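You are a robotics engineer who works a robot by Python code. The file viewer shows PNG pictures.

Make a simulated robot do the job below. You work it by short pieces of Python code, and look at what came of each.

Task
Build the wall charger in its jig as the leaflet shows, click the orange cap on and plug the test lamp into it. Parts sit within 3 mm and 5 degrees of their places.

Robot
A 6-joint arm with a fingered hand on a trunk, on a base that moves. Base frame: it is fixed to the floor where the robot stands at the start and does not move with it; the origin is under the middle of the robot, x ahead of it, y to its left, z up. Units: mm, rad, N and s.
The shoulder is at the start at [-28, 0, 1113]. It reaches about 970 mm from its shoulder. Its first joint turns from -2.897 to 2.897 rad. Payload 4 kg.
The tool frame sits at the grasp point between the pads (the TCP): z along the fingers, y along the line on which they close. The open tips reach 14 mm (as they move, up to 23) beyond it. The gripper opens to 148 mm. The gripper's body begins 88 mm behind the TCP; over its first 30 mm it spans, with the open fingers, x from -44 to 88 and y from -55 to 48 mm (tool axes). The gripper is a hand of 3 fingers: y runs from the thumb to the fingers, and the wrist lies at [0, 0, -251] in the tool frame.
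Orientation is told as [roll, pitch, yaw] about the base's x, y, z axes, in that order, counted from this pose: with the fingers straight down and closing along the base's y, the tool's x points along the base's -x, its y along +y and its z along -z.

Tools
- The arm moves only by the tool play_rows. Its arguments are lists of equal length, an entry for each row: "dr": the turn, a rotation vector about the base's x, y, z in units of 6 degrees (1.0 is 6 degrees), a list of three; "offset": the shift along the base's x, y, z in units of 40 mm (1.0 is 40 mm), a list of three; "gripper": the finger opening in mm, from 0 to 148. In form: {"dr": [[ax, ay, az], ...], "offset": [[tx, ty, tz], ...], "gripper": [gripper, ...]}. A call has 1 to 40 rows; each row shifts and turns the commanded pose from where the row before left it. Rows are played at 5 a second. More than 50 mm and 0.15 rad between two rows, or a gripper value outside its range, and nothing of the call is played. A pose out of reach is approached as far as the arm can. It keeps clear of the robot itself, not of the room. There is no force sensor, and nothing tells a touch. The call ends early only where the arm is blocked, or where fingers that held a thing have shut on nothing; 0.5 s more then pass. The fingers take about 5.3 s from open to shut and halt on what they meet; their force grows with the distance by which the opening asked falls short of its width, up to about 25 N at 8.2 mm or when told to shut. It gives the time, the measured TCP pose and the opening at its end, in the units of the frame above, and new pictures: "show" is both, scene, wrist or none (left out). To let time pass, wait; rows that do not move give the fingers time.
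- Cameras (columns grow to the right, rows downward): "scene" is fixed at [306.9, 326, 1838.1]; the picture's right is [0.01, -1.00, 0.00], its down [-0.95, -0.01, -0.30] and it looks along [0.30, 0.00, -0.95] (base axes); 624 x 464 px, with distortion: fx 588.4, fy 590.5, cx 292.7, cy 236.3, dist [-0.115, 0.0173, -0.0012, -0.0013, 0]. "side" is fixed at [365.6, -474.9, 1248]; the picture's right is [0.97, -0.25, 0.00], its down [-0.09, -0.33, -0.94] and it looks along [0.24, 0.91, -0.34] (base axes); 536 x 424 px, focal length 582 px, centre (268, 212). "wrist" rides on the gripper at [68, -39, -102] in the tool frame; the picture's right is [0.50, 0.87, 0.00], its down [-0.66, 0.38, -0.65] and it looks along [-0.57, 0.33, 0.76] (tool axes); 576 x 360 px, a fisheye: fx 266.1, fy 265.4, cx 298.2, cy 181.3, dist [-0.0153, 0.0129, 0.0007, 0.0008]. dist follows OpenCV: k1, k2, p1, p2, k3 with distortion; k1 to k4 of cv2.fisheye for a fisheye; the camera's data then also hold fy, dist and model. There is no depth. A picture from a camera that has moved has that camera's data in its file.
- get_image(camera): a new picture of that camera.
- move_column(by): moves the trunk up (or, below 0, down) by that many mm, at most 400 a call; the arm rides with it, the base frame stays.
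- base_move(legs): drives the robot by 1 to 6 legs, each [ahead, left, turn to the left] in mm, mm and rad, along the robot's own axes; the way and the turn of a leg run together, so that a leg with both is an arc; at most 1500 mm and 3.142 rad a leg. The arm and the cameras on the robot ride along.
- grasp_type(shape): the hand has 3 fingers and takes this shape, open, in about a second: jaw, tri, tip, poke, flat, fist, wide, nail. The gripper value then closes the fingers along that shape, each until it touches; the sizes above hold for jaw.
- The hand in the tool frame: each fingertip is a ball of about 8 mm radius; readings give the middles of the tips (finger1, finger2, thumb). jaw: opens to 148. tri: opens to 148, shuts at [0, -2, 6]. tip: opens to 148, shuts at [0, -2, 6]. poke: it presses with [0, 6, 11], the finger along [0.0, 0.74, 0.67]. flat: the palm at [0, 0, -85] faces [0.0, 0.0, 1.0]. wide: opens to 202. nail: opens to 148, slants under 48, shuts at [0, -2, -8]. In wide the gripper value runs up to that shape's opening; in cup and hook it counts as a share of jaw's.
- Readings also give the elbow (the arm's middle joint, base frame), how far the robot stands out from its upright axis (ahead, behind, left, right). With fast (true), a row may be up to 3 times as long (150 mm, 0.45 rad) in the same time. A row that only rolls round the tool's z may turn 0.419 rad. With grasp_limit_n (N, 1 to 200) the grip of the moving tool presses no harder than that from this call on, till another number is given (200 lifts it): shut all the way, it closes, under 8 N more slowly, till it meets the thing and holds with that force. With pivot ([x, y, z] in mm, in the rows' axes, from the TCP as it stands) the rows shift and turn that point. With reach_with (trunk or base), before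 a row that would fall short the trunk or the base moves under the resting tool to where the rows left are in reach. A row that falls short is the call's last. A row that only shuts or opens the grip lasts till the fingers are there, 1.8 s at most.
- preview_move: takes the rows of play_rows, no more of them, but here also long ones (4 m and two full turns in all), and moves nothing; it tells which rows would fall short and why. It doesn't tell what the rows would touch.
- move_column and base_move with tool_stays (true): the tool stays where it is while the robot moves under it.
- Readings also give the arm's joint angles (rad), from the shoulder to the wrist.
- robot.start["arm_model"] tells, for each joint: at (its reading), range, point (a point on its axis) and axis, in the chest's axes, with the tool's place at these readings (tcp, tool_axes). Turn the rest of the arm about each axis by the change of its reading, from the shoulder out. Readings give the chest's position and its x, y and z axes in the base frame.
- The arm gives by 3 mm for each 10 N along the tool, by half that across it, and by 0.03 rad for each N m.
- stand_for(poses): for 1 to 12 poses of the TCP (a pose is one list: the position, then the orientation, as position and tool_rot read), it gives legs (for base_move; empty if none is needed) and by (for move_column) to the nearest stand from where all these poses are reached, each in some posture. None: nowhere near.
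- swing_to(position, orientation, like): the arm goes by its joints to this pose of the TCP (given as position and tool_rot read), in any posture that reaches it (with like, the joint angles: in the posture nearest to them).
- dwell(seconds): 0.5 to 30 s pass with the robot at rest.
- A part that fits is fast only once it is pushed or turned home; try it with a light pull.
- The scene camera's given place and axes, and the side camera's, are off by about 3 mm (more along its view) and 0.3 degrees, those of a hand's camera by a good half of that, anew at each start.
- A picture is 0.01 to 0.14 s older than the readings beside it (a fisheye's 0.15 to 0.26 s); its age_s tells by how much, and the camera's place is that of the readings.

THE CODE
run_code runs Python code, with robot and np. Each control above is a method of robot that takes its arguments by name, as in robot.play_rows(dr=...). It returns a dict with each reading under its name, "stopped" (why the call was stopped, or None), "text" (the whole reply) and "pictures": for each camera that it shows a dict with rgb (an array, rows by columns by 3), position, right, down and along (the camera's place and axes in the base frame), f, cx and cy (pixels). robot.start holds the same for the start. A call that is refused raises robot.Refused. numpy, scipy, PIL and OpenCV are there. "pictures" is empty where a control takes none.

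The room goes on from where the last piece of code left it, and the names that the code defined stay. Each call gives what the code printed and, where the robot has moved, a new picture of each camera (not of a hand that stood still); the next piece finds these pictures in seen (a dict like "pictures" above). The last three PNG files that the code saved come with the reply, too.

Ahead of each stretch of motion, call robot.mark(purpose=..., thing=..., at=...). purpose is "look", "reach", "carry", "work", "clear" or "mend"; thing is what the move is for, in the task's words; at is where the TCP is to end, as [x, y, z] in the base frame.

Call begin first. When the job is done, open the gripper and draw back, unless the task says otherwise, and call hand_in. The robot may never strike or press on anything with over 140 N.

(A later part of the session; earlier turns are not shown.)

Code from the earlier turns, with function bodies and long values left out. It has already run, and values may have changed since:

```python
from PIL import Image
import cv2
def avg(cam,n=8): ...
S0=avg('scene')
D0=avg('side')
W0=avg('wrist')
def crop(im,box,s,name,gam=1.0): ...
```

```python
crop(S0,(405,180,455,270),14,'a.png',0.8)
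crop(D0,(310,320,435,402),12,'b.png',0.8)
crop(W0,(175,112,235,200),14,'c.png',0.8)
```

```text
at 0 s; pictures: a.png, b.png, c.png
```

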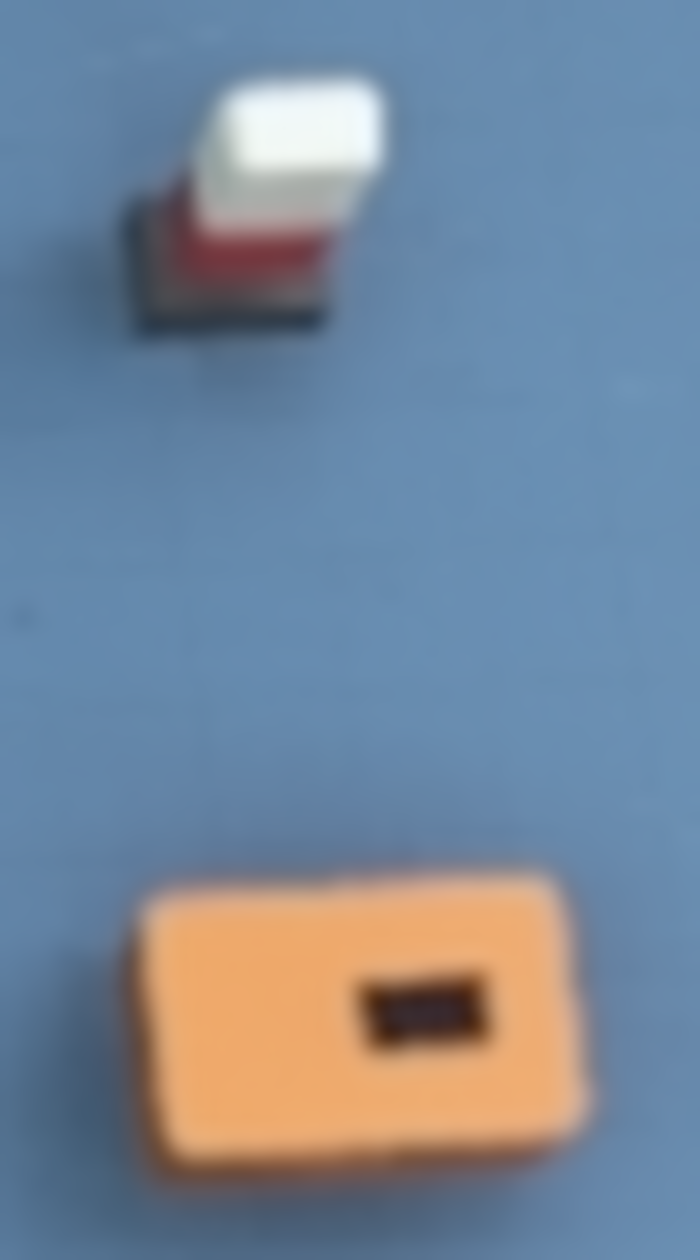

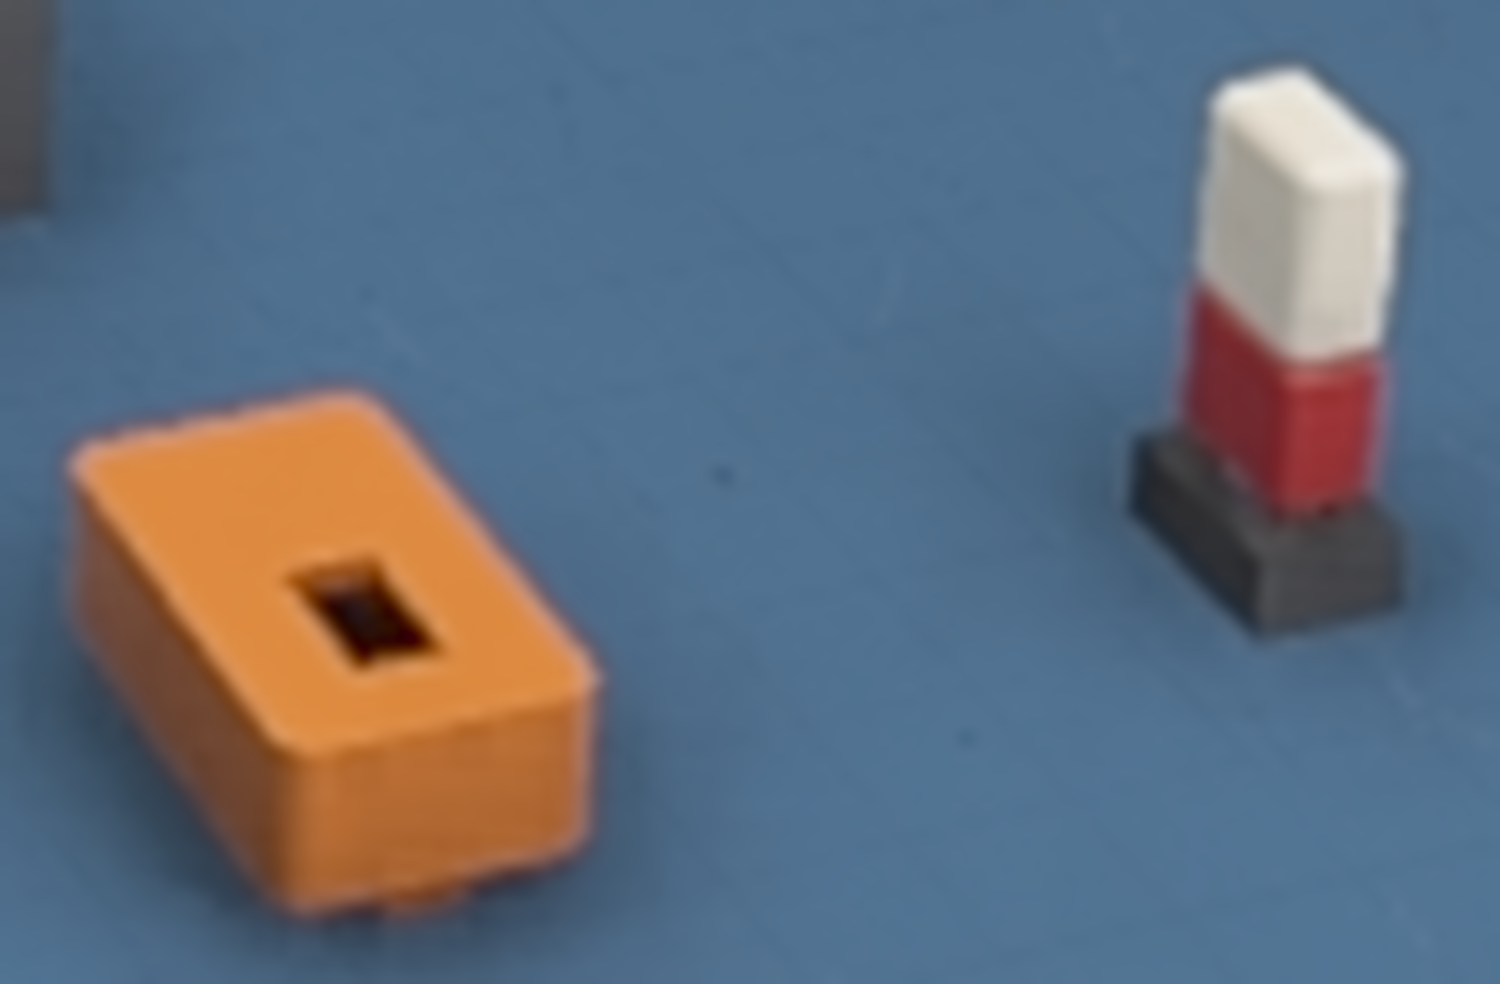

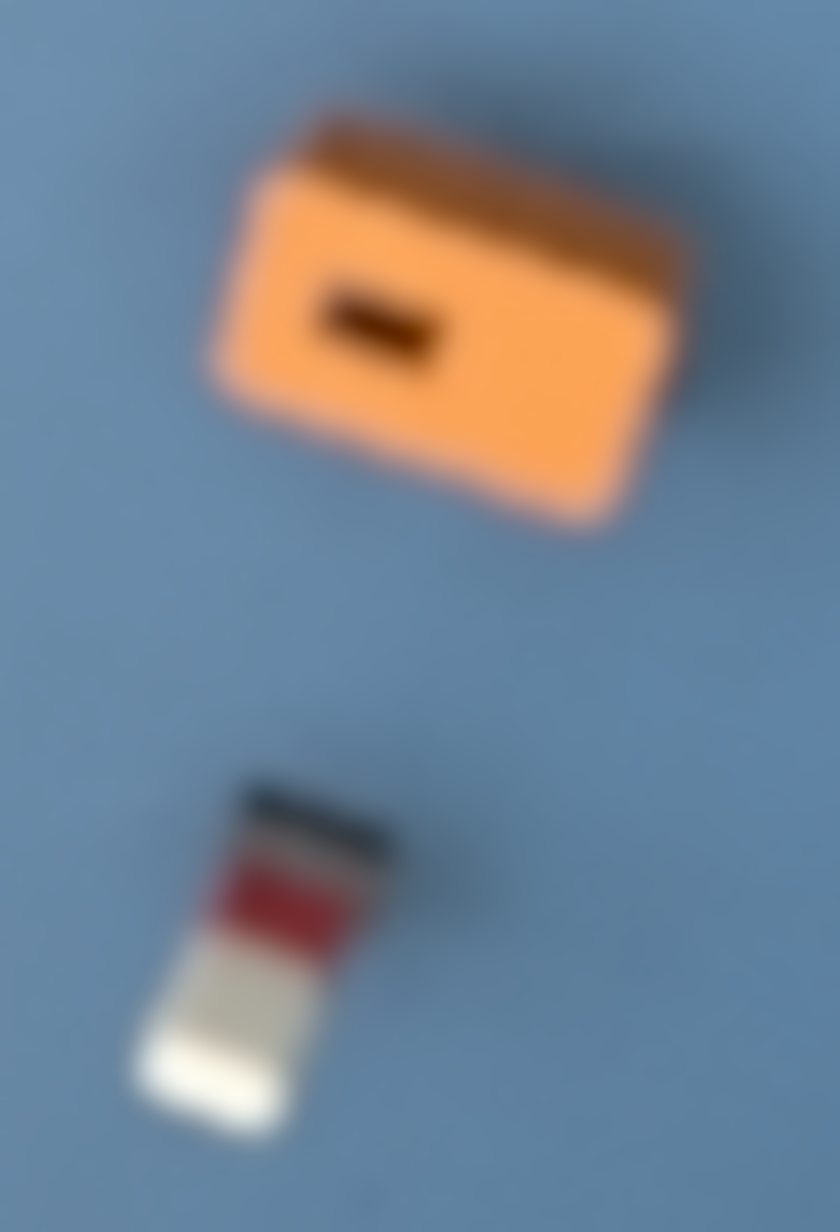

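```python
from scipy.optimize import least_squares
from scipy.spatial.transform import Rotation as Rot
np.set_printoptions(precision=2,suppress=True,linewidth=150)
def camR(c):
    M=np.array([c['right'],c['down'],c['along']],float)
    U,_,V=np.linalg.svd(M); return U@V
def proj(c,X):
    X=np.atleast_2d(np.asarray(X,float)); q=(X-c['position'])@camR(c).T
    m=c.get('model'); fx=c['f']; fy=c.get('fy',fx)
    if m=='fisheye':
        r=np.hypot(q[:,0],q[:,1]); th=np.arctan2(r,q[:,2]); k=c['dist']
        td=th*(1+k[0]*th**2+k[1]*th**4+k[2]*th**6+k[3]*th**8)
        x=q[:,0]/np.maximum(r,1e-9)*td; y=q[:,1]/np.maximum(r,1e-9)*td
    else:
        x=q[:,0]/q[:,2]; y=q[:,1]/q[:,2]
        if m=='radial':
            k1,k2,p1,p2,k3=c['dist']; r2=x*x+y*y; g=1+k1*r2+k2*r2**2+k3*r2**3
            x,y=x*g+2*p1*x*y+p2*(r2+2*x*x), y*g+p1*(r2+2*y*y)+2*p2*x*y
    return np.c_[fx*x+c['cx'],fy*y+c['cy']]
def tri(obs,x0=(570,250,870)):
    f=lambda X:np.concatenate([proj(c,X)[0]-np.array(p) for c,p in obs])
    r=least_squares(f,x0); return r.x,r.fun
def onz(c,p,z):
    r=least_squares(lambda X:proj(c,[X[0],X[1],z])[0]-np.array(p),[570,250]); return np.r_[r.x,z]
def cp(o,s): return lambda u,v:(o[0]+u/s,o[1]+v/s)
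s=cp((325,238),20);d=cp((255,270),16);w=cp((250,130),16)
F={}
F['h_fl']=[s(325,590),d(245,178),w(795,672)]
F['h_fr']=[s(958,548),d(452,462),w(285,497)]
F['h_br']=[s(922,148),d(835,388),w(170,735)]
F['h_bl']=[s(283,188),d(600,118),w(645,920)]
F['j_fl']=[s(205,775),d(132,462),w(885,470)]
F['j_fr']=[s(1018,715),d(398,838),w(270,235)]
F['j_br']=[s(970,165),d(955,735),w(115,580)]
F['j0_fl']=[s(180,855),d(130,795),w(878,305)]
F['j0_fr']=[s(965,808),d(395,1185),w(312,85)]
s=cp((248,188),14);d=cp((250,238),16);w=cp((298,172),16)
F['p_l']=[s(150,148),d(1135,88),w(450,980)]
F['p_r']=[s(487,128),d(1290,238),w(197,900)]
F['b_l']=[s(163,912),None,w(890,520)]
F['b_r']=[s(552,890),d(372,378),w(560,400)]
s=cp((405,180),14);d=cp((310,320),12);w=cp((175,112),14)
F['c_fl']=[s(168,1172),d(62,450),w(692,312)]
F['c_fr']=[s(597,1138),d(288,765),w(265,155)]
F['c_br']=[s(560,868),d(612,682),w(197,390)]
F['c_bl']=[s(135,892),d(362,385),w(605,545)]
F['c_hole']=[s(424,1012),d(364,612),w(380,335)]
F['l_top']=[s(305,125),d(1305,130),w(208,1090)]
F['l0_fl']=[s(135,338),d(1128,510),w(402,838)]
F['l0_fr']=[s(328,328),d(1258,638),w(248,775)]
for k,v in F.items():
    o=[(c,p) for c,p in zip((S0,D0,W0),v) if p is not None]
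    X,r=tri(o); print(k,X,r, tri(o[:2])[0])
```

```text
h_fl [557.18 244.84 875.08] [ 1.57 -1.89 -1.05  0.9   1.68  0.54] [557.12 247.06 874.73]
h_fr [561.3  189.77 875.43] [ 2.34 -1.81 -0.41  0.54  2.58  0.11] [561.21 193.17 873.94]
h_br [595.68 192.51 876.16] [ 2.08 -1.45 -0.49  0.65  2.24  0.44] [595.87 195.51 875.04]
h_bl [592.06 247.74 876.09] [ 1.82 -1.83 -0.31  0.35  2.32 -0.37] [591.62 250.38 874.86]
j_fl [548.84 252.46 844.  ] [ 1.78 -2.04 -0.92  0.87  2.09  0.44] [548.65 255.12 843.35]
j_fr [553.93 180.95 845.45] [ 2.17 -1.59 -0.69  0.77  2.26  0.72] [554.18 184.21 844.19]
j_br [603.81 184.79 845.75] [ 1.66 -1.74 -1.03  0.77  1.62  0.62] [604.16 187.07 844.92]
j0_fl [549.16 252.64 810.09] [ 1.56 -1.73 -0.55  0.57  2.02  0.09] [548.84 255.08 809.16]
j0_fr [554.13 182.   811.7 ] [ 1.63 -1.83 -0.73  0.48  1.81  0.12] [554.12 184.39 810.41]
p_l [685.36 389.02 860.15] [ 1.65 -2.02 -0.79  0.93  2.5   0.18] [684.79 391.34 859.93]
p_r [687.37 347.04 860.92] [ 1.18 -1.5  -0.7   0.65  1.59  0.15] [687.14 348.64 860.64]
b_l [585.4  385.74 855.14] [ 0.98 -1.56  1.86 -1.  ] [585.4  385.74 855.14]
b_r [587.25 336.49 861.08] [ 1.55 -1.56 -0.51  0.94  2.21  0.49] [586.78 338.82 861.11]
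c_fl [577.25 107.04 834.7 ] [ 1.28 -2.45 -1.6   0.69  0.93  0.42] [577.6  108.45 833.93]
c_fr [581.22  50.99 835.2 ] [ 1.69 -1.91 -1.25  0.62  1.33  0.75] [581.94  53.02 833.87]
c_br [616.13  53.54 836.77] [ 1.94 -1.73 -0.85  0.4   1.79  0.33] [616.87  55.92 834.97]
c_bl [612.48 109.52 835.8 ] [ 1.46 -1.73 -0.58  0.15  1.54 -0.4 ] [612.61 111.34 834.3 ]
c_hole [597.73  72.54 835.22] [ 1.61 -2.01 -0.98  0.38  1.45  0.07] [598.14  74.44 833.78]
l_top [706.51  87.99 863.89] [ 1.72 -1.68 -0.93  0.53  1.56  0.29] [707.26  89.89 862.67]
l0_fl [697.12 100.13 811.46] [ 1.65 -1.75 -0.92  0.5   1.56  0.27] [697.81 102.07 810.08]
l0_fr [698.55  74.59 812.18] [ 1.37 -1.66 -1.13  0.69  1.04  0.71] [699.31  76.05 811.33]
at 0 s; pictures: none, as the robot has not moved
```

```python
R0=np.diag([-1.,1,-1])
def Rof(rpy): return Rot.from_euler('xyz',rpy).as_matrix()@R0
cmd={'p':np.array(robot.start['position'],float),'R':Rot.from_euler('xyz',[0,0,0]),'g':148.}
last={'r':robot.start}
def rows_to(wps,ease=True):
    # wps: list of (pos, rpy_deg or None, grip or None, n)
    p=cmd['p'].copy();R=cmd['R'];g=cmd['g'];dr=[];of=[];gr=[]
    for P1,E,G,n in wps:
        P1=np.array(P1,float); R1=R if E is None else Rot.from_euler('xyz',E,degrees=True); G=g if G is None else G
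        rv=(R1*R.inv()).as_rotvec(); t=np.linspace(0,1,n+1)
        u=t*t*(3-2*t) if ease else t
        for i in range(n):
            du=u[i+1]-u[i]; dr.append((rv*du/np.radians(6)).tolist()); of.append(((P1-p)*du/40).tolist()); gr.append(float(g+(G-g)*t[i+1]))
        p,R,g=P1,R1,G
    return dict(dr=dr,offset=of,gripper=gr),(p,R,g)
def rep(r):
    print('t',r['time'],'stopped',r['stopped'],'pos',r['position'],'cmd',cmd['p'],'rot',np.degrees(r['tool_rot']),'gap',r['finger_gap'],'tips',r['fingertips'])
def go(wps,ease=True,**kw):
    rows,(p,R,g)=rows_to(wps,ease)
    r=robot.play_rows(**rows,**kw); cmd.update(p=p,R=R,g=g); last['r']=r; rep(r); return r
V={}
def avg(cam,n=8):
    L=[]
    for i in range(n):
        p=robot.get_image(camera=cam)['pictures'][cam]; L.append(p['rgb'].astype(float))
    p=dict(p); p['rgb']=np.mean(L,axis=0); return p
def snap(name):
    V[name]=dict(S=avg('scene',2),D=avg('side',2),W=avg('wrist',10),r={k:v for k,v in last['r'].items() if k!='pictures'}); return V[name]
V['0']=dict(S=S0,D=D0,W=W0,r=robot.start)
wp=[((572,198,935),(0,0,-87),60,18)]
rows,_=rows_to(wp+[((588,353,860),None,30,10)])
print(robot.preview_move(**rows)['text'])
robot.mark(purpose='reach',thing='circuit board',at=[588,353,862])
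r=go(wp); print(r['text'])
v=snap('1'); crop(v['W'],(0,0,576,360),2.5,'a.png')
```

```text
every row is in reach
fingertips at the last pose, as now bent (base frame): [[625.0, 426.0, 852.0], [632.0, 284.0, 853.0], [506.0, 348.0, 852.0]]
t 4.1 stopped None pos [571.8, 198.7, 935.5] cmd [572. 198. 935.] rot [  0.17   0.29 -87.09] gap 58.1 tips [[31.1, 18.1, 5.4], [-30.4, 18.2, 5.4], [0.2, -37.4, 5.6]]
time: 4.1
position: [571.8, 198.7, 935.5]
tool_rot: [0.003, 0.005, -1.52]
finger_gap: 58.1
shape: jaw
fingertips: [[31.1, 18.1, 5.4], [-30.4, 18.2, 5.4], [0.2, -37.4, 5.6]]
joint angles: [-0.328, 0.735, 0.0, 1.218, -0.051, 1.049, 0.298]
elbow: [271.8, 90.1, 1324.0]
joints allow a turn about the tool's z of: [2.618, -3.316]
trunk travel left (down, up): [-263.0, 54.0]
robot x, y, heading: [-0.6, -3.2, -0.004]
stands out: [624.0, 286.0, 336.0, 260.0]
chest position: [-56.9, -0.5, 1116.5]
chest axes: [[0.9896, 0.0, -0.1436], [0.0, 1.0, 0.0], [0.1436, 0.0, 0.9896]]
at 4 s; pictures: scene, wrist, side, a.png
```

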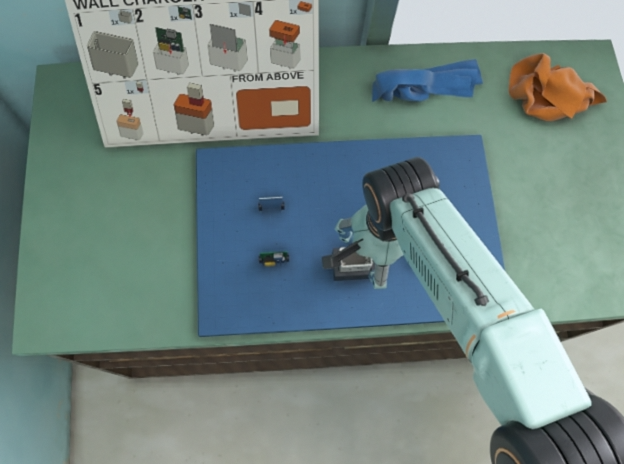

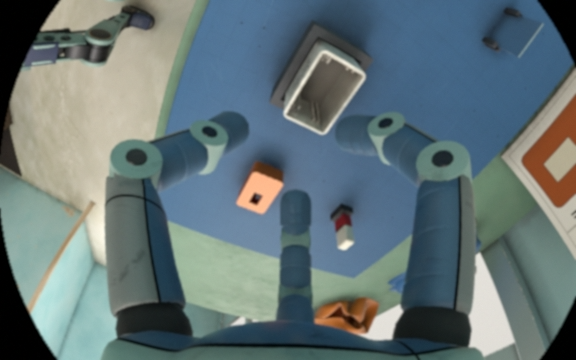

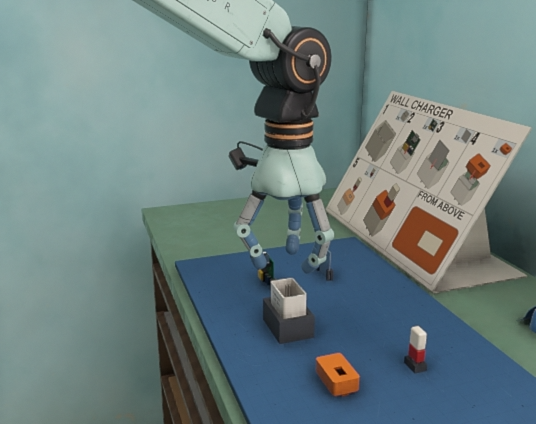

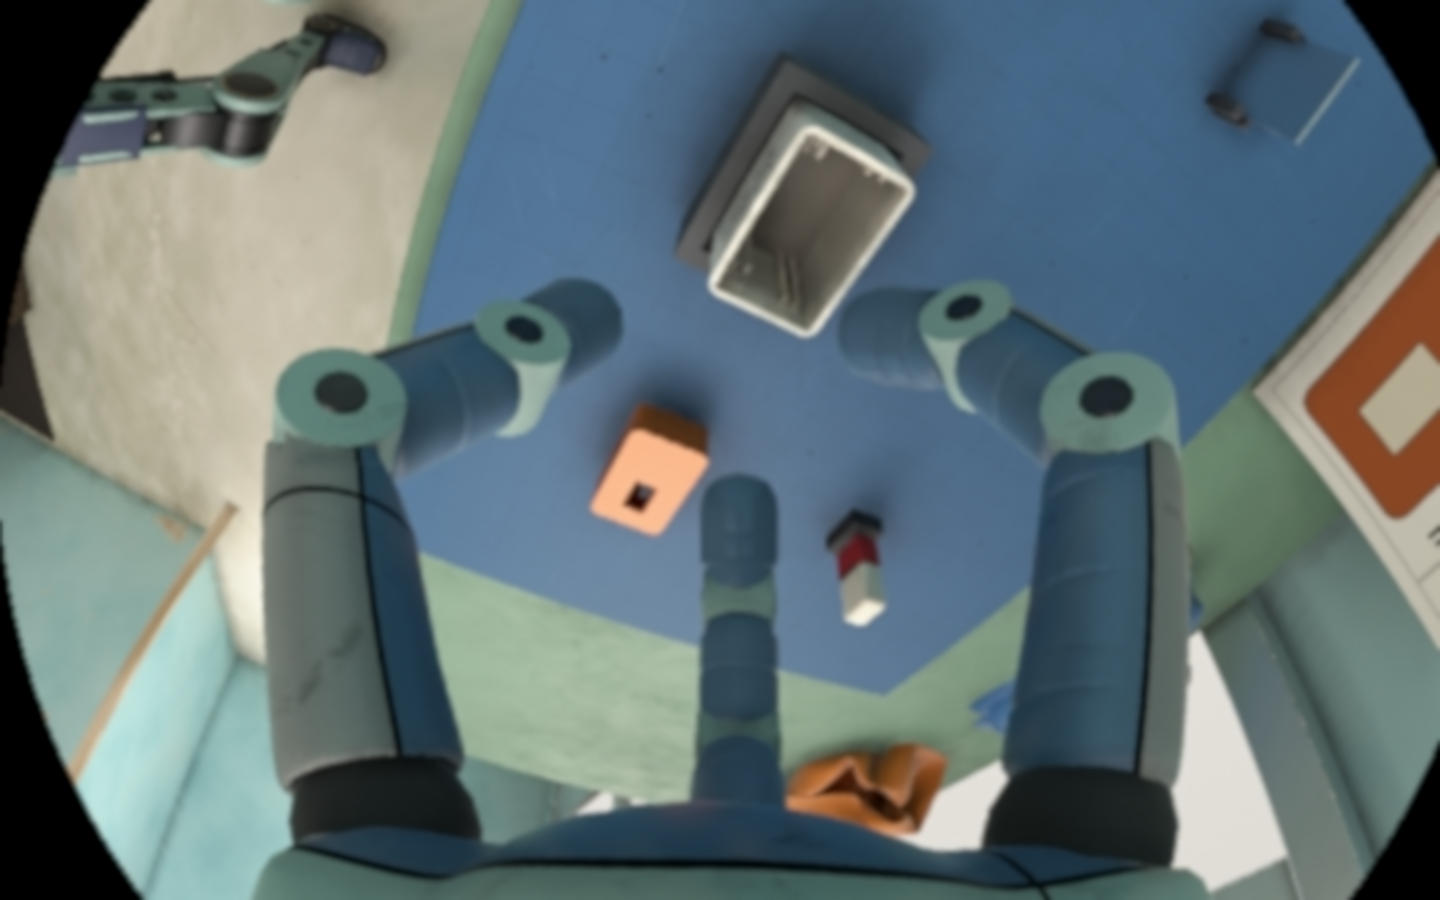

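```python
V['1']['W']=avg('wrist',40)
W1=V['1']['W']
print({a:b for a,b in W1.items() if a!='rgb'})
crop(W1,(265,15,380,140),10,'a.png')
def sharp(c,sig=1.0,k=0.01):
    a=np.asarray(c['rgb'] if isinstance(c,dict) else c,float); H,Wd=a.shape[:2]
    fy=np.fft.fftfreq(H)[:,None];fx=np.fft.fftfreq(Wd)[None,:]
    G=np.exp(-2*np.pi**2*sig**2*(fx**2+fy**2)); Fl=G*(1+k)/(G*G+k)
    return np.stack([np.fft.ifft2(np.fft.fft2(a[...,i])*Fl).real for i in range(3)],-1)
crop(sharp(W1,1.0,0.01),(278,40,372,140),13,'b.png')
crop(V['1']['D'],(225,185,345,345),8,'c.png')
```

```text
{'position': array([ 528.,  263., 1036.]), 'right': array([0.84, 0.54, 0.  ]), 'down': array([ 0.41, -0.64,  0.65]), 'along': array([ 0.36, -0.55, -0.76]), 'f': 266.1, 'cx': 298.2, 'cy': 181.3, 'fy': 265.4, 'dist': array([-0.02,  0.01,  0.  ,  0.  ]), 'model': 'fisheye', 'age_s': 0.2}
at 4 s; pictures: a.png, b.png, c.png
```

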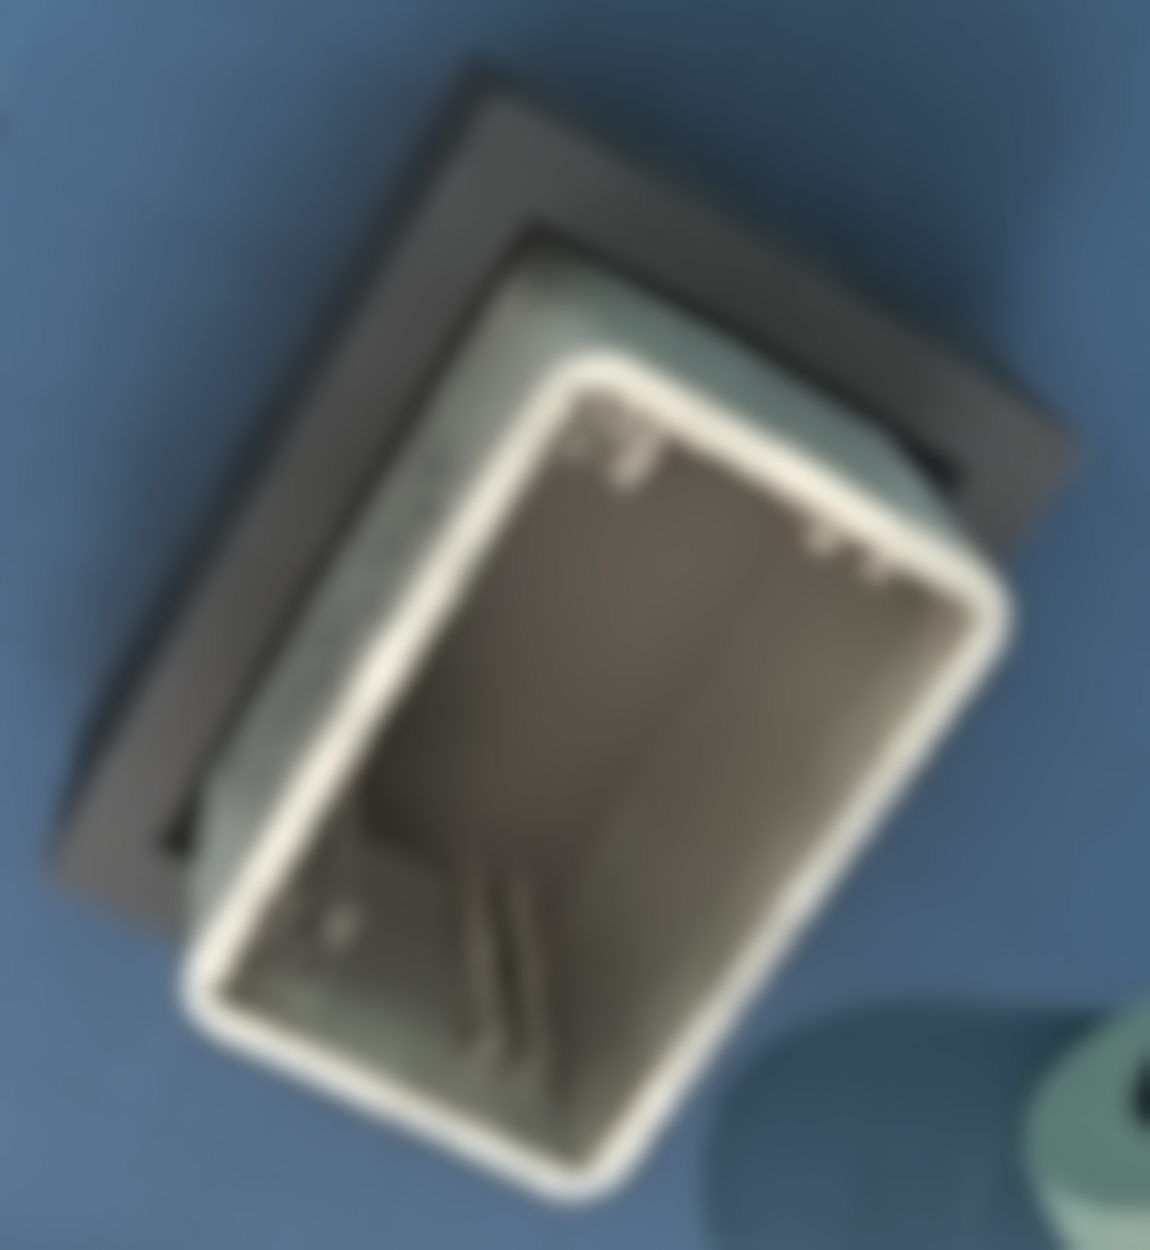

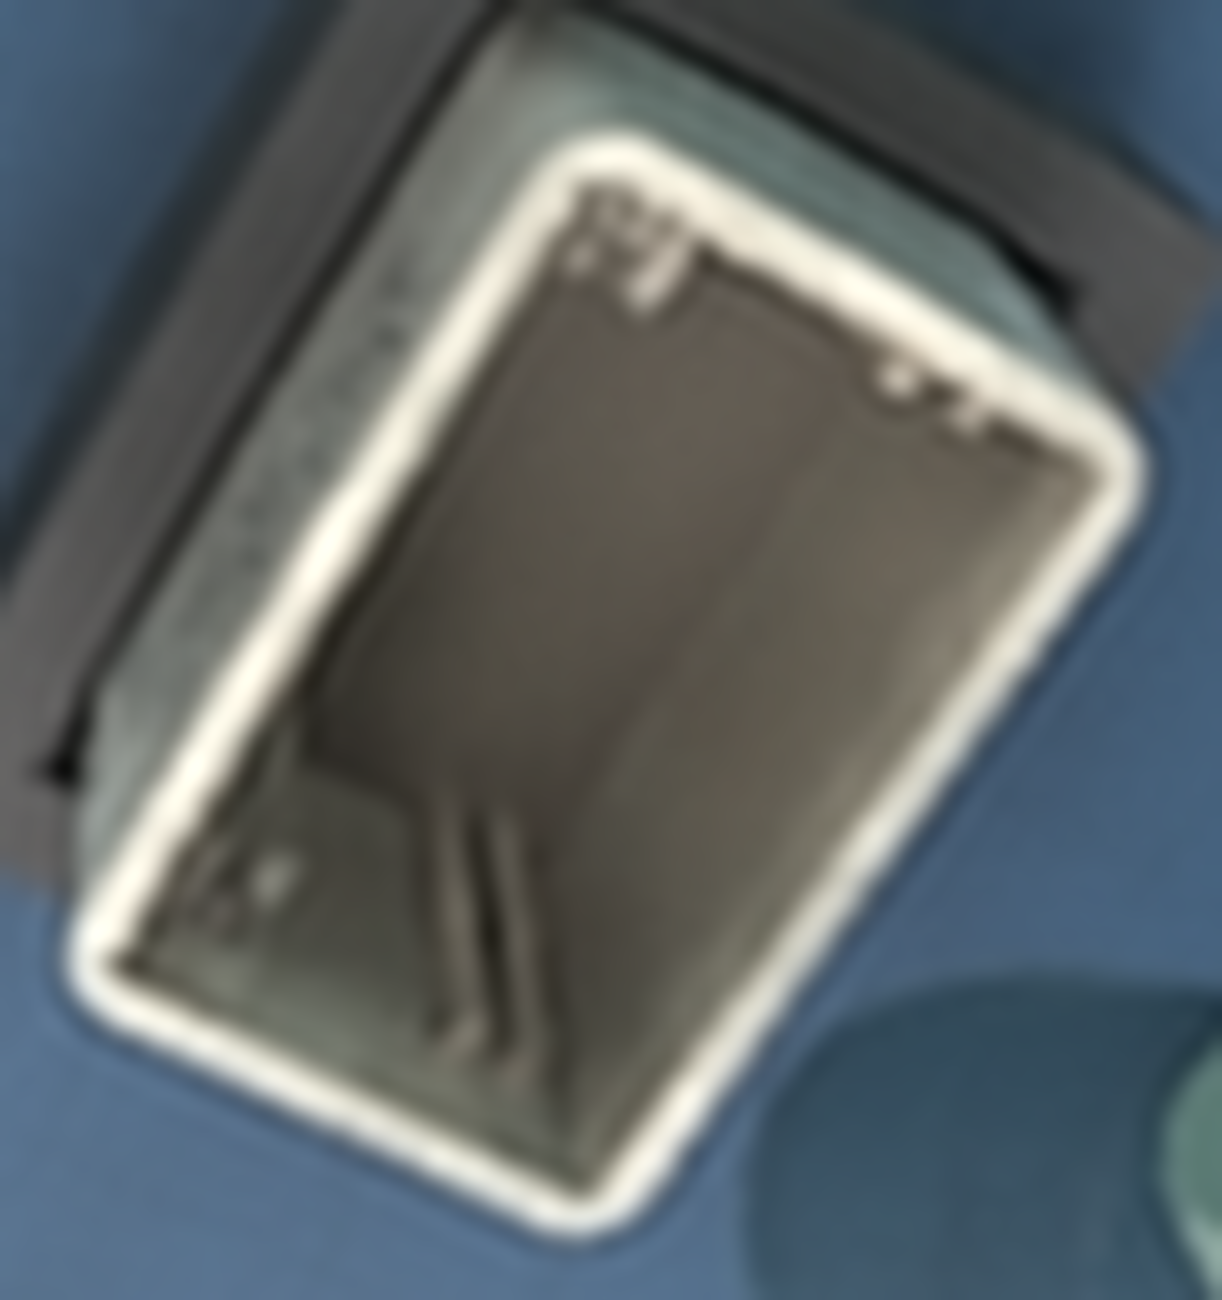

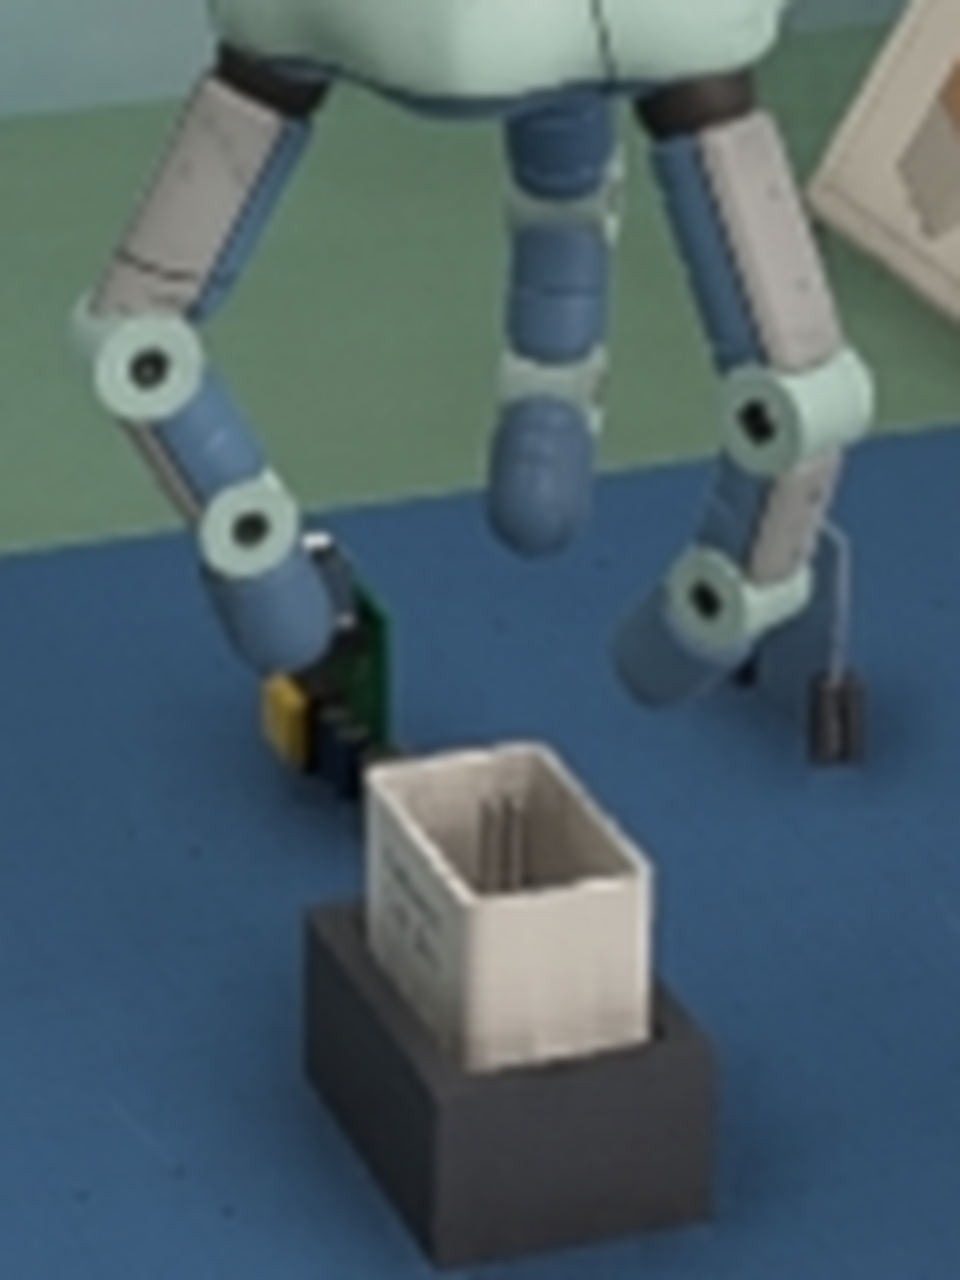

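```python
r=go([((586,353,893),(0,0,-88),38,10)])
v=snap('2'); V['2']['W']=W2=avg('wrist',40)
crop(sharp(W2),(230,50,370,200),8,'a.png',0.8); crop(v['D'],(225,205,315,300),12,'b.png',0.8)
```

```text
t 6.6 stopped None pos [587.1, 350.4, 891.6] cmd [586. 353. 893.] rot [ -0.11  -0.11 -88.18] gap 37.1 tips [[22.1, 12.6, 6.0], [-22.9, 13.4, 5.5], [-0.2, -27.2, 5.7]]
at 7 s; pictures: scene, wrist, side, a.png, b.png
```

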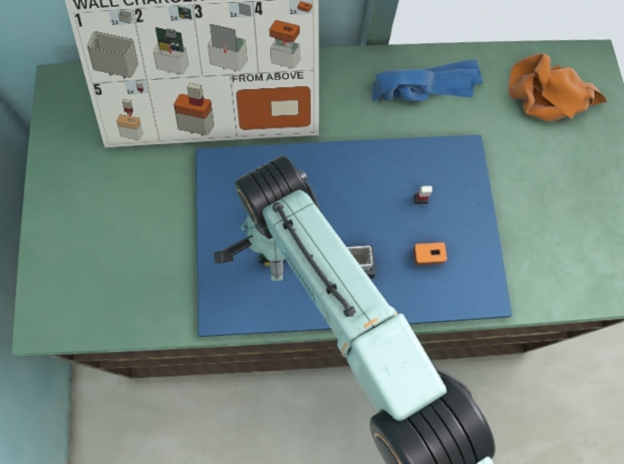

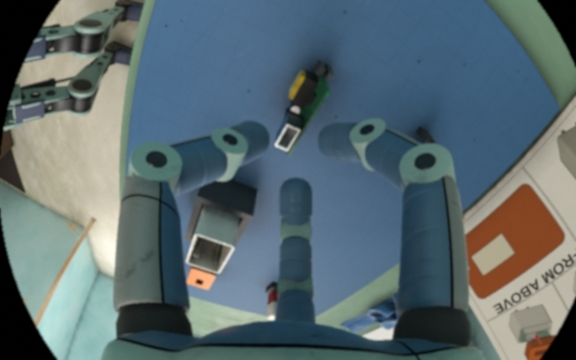

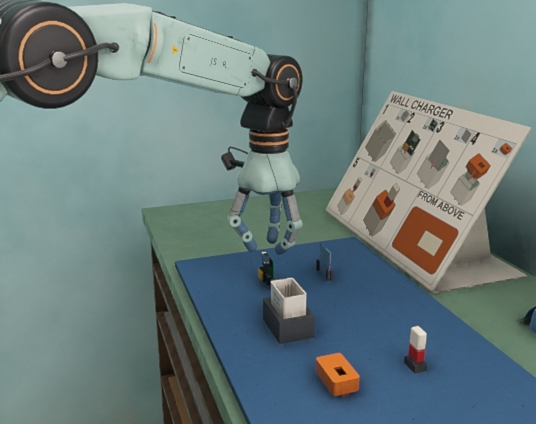

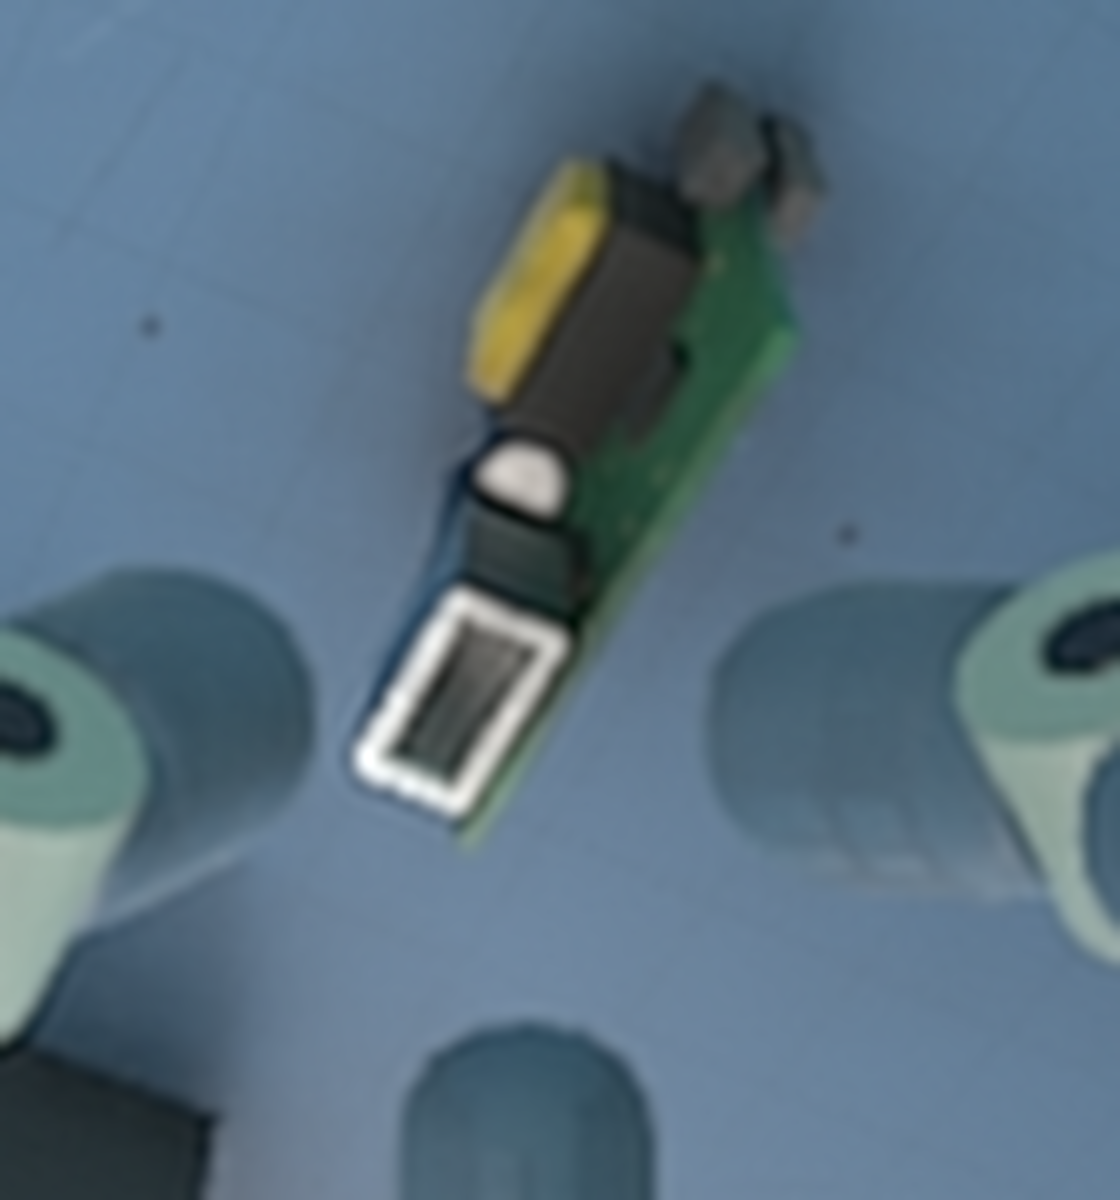

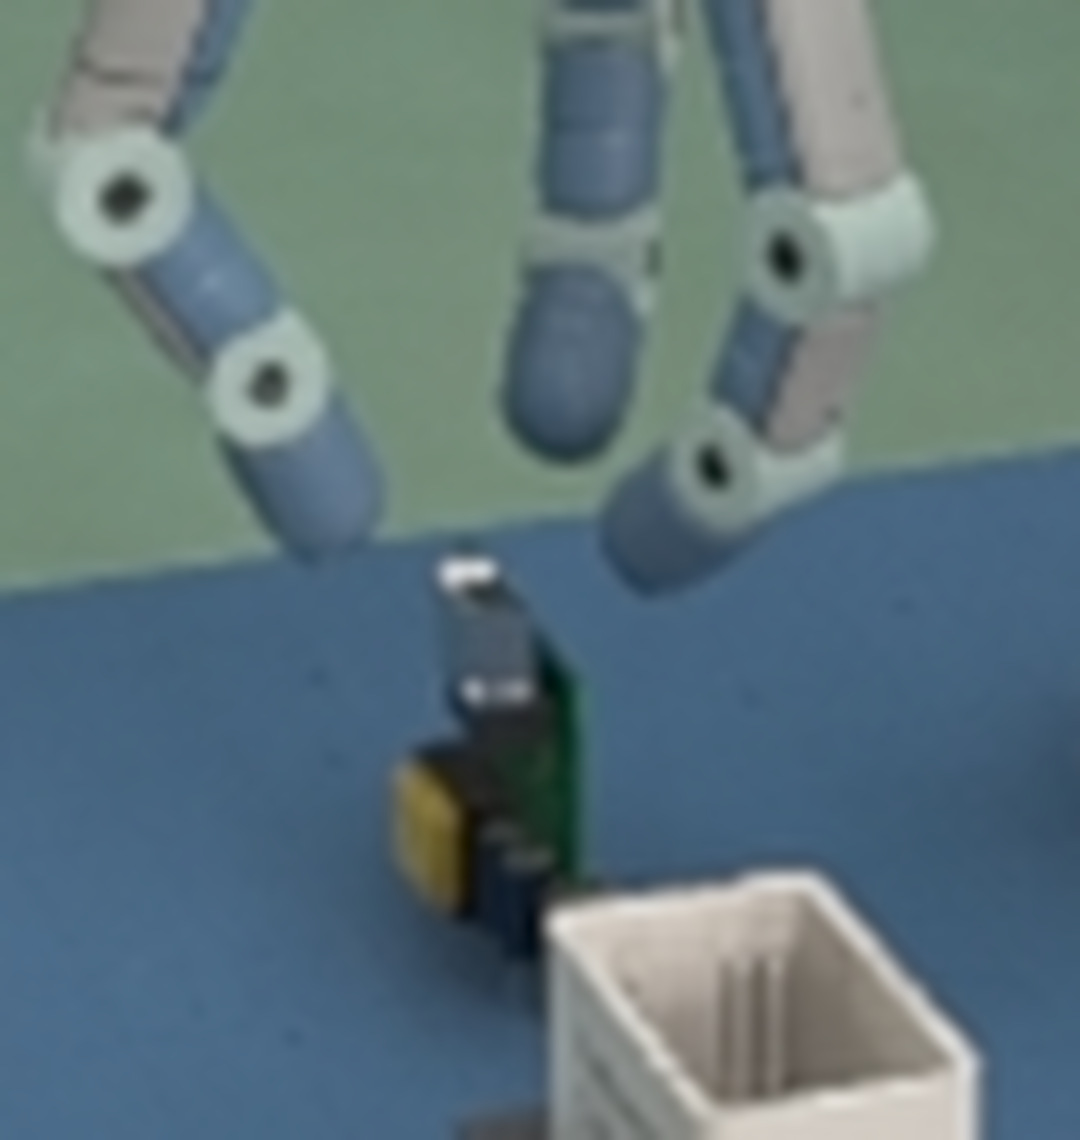

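```python
np.set_printoptions(precision=2,suppress=True,linewidth=170)
for k in V:
    r=V[k]['r'];Rt=Rof(r['tool_rot']);c=V[k]['W']
    print(k,Rt.T@(c['position']-r['position']), (camR(c)@Rt).round(4).tolist())
print(robot.get_image(camera='wrist')['text'])
def ortho(c,z,xr,yr,s,src=None):
    xs=np.arange(xr[1],xr[0],-1/s);ys=np.arange(yr[1],yr[0],-1/s)
    X,Y=np.meshgrid(xs,ys,indexing='ij'); uv=proj(c,np.c_[X.ravel(),Y.ravel(),np.full(X.size,z)])-0.5
    a=np.asarray(c['rgb'] if src is None else src,np.float32)
    return cv2.remap(a,uv[:,0].reshape(X.shape).astype(np.float32),uv[:,1].reshape(X.shape).astype(np.float32),cv2.INTER_CUBIC)
def hp(c):
    g=np.asarray(c['rgb'],np.float32).mean(2); return np.clip(128+1200*(cv2.GaussianBlur(g,(0,0),0.6)/ (cv2.GaussianBlur(g,(0,0),3)+1e-3)-1),0,255)
ims=[ortho(c,811,(470,820),(-50,520),1.5,hp(c)) for c in (S0,D0,W0,W1,W2)]
ims.append(ims[0]*0)
Image.fromarray(np.clip(np.vstack([np.hstack(ims[0:2]),np.hstack(ims[2:4]),np.hstack(ims[4:6])]),0,255).astype(np.uint8)).save('a.png')
crop(sharp(W2),(175,170,265,295),10,'b.png',0.8)
```

```text
0 [ 69.1  -40.3  -99.04] [[0.4978, 0.8673, 0.0011], [-0.6564, 0.3776, -0.6532], [-0.5669, 0.3244, 0.7572]]
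1 [  66.94  -40.18 -100.29] [[0.5004, 0.8658, 0.0005], [-0.6537, 0.3782, -0.6554], [-0.5677, 0.3276, 0.7552]]
2 [  70.92  -40.56 -101.26] [[0.5017, 0.865, -0.0007], [-0.6541, 0.3789, -0.6547], [-0.566, 0.3289, 0.7559]]
taken
at 7 s; pictures: a.png, b.png
```

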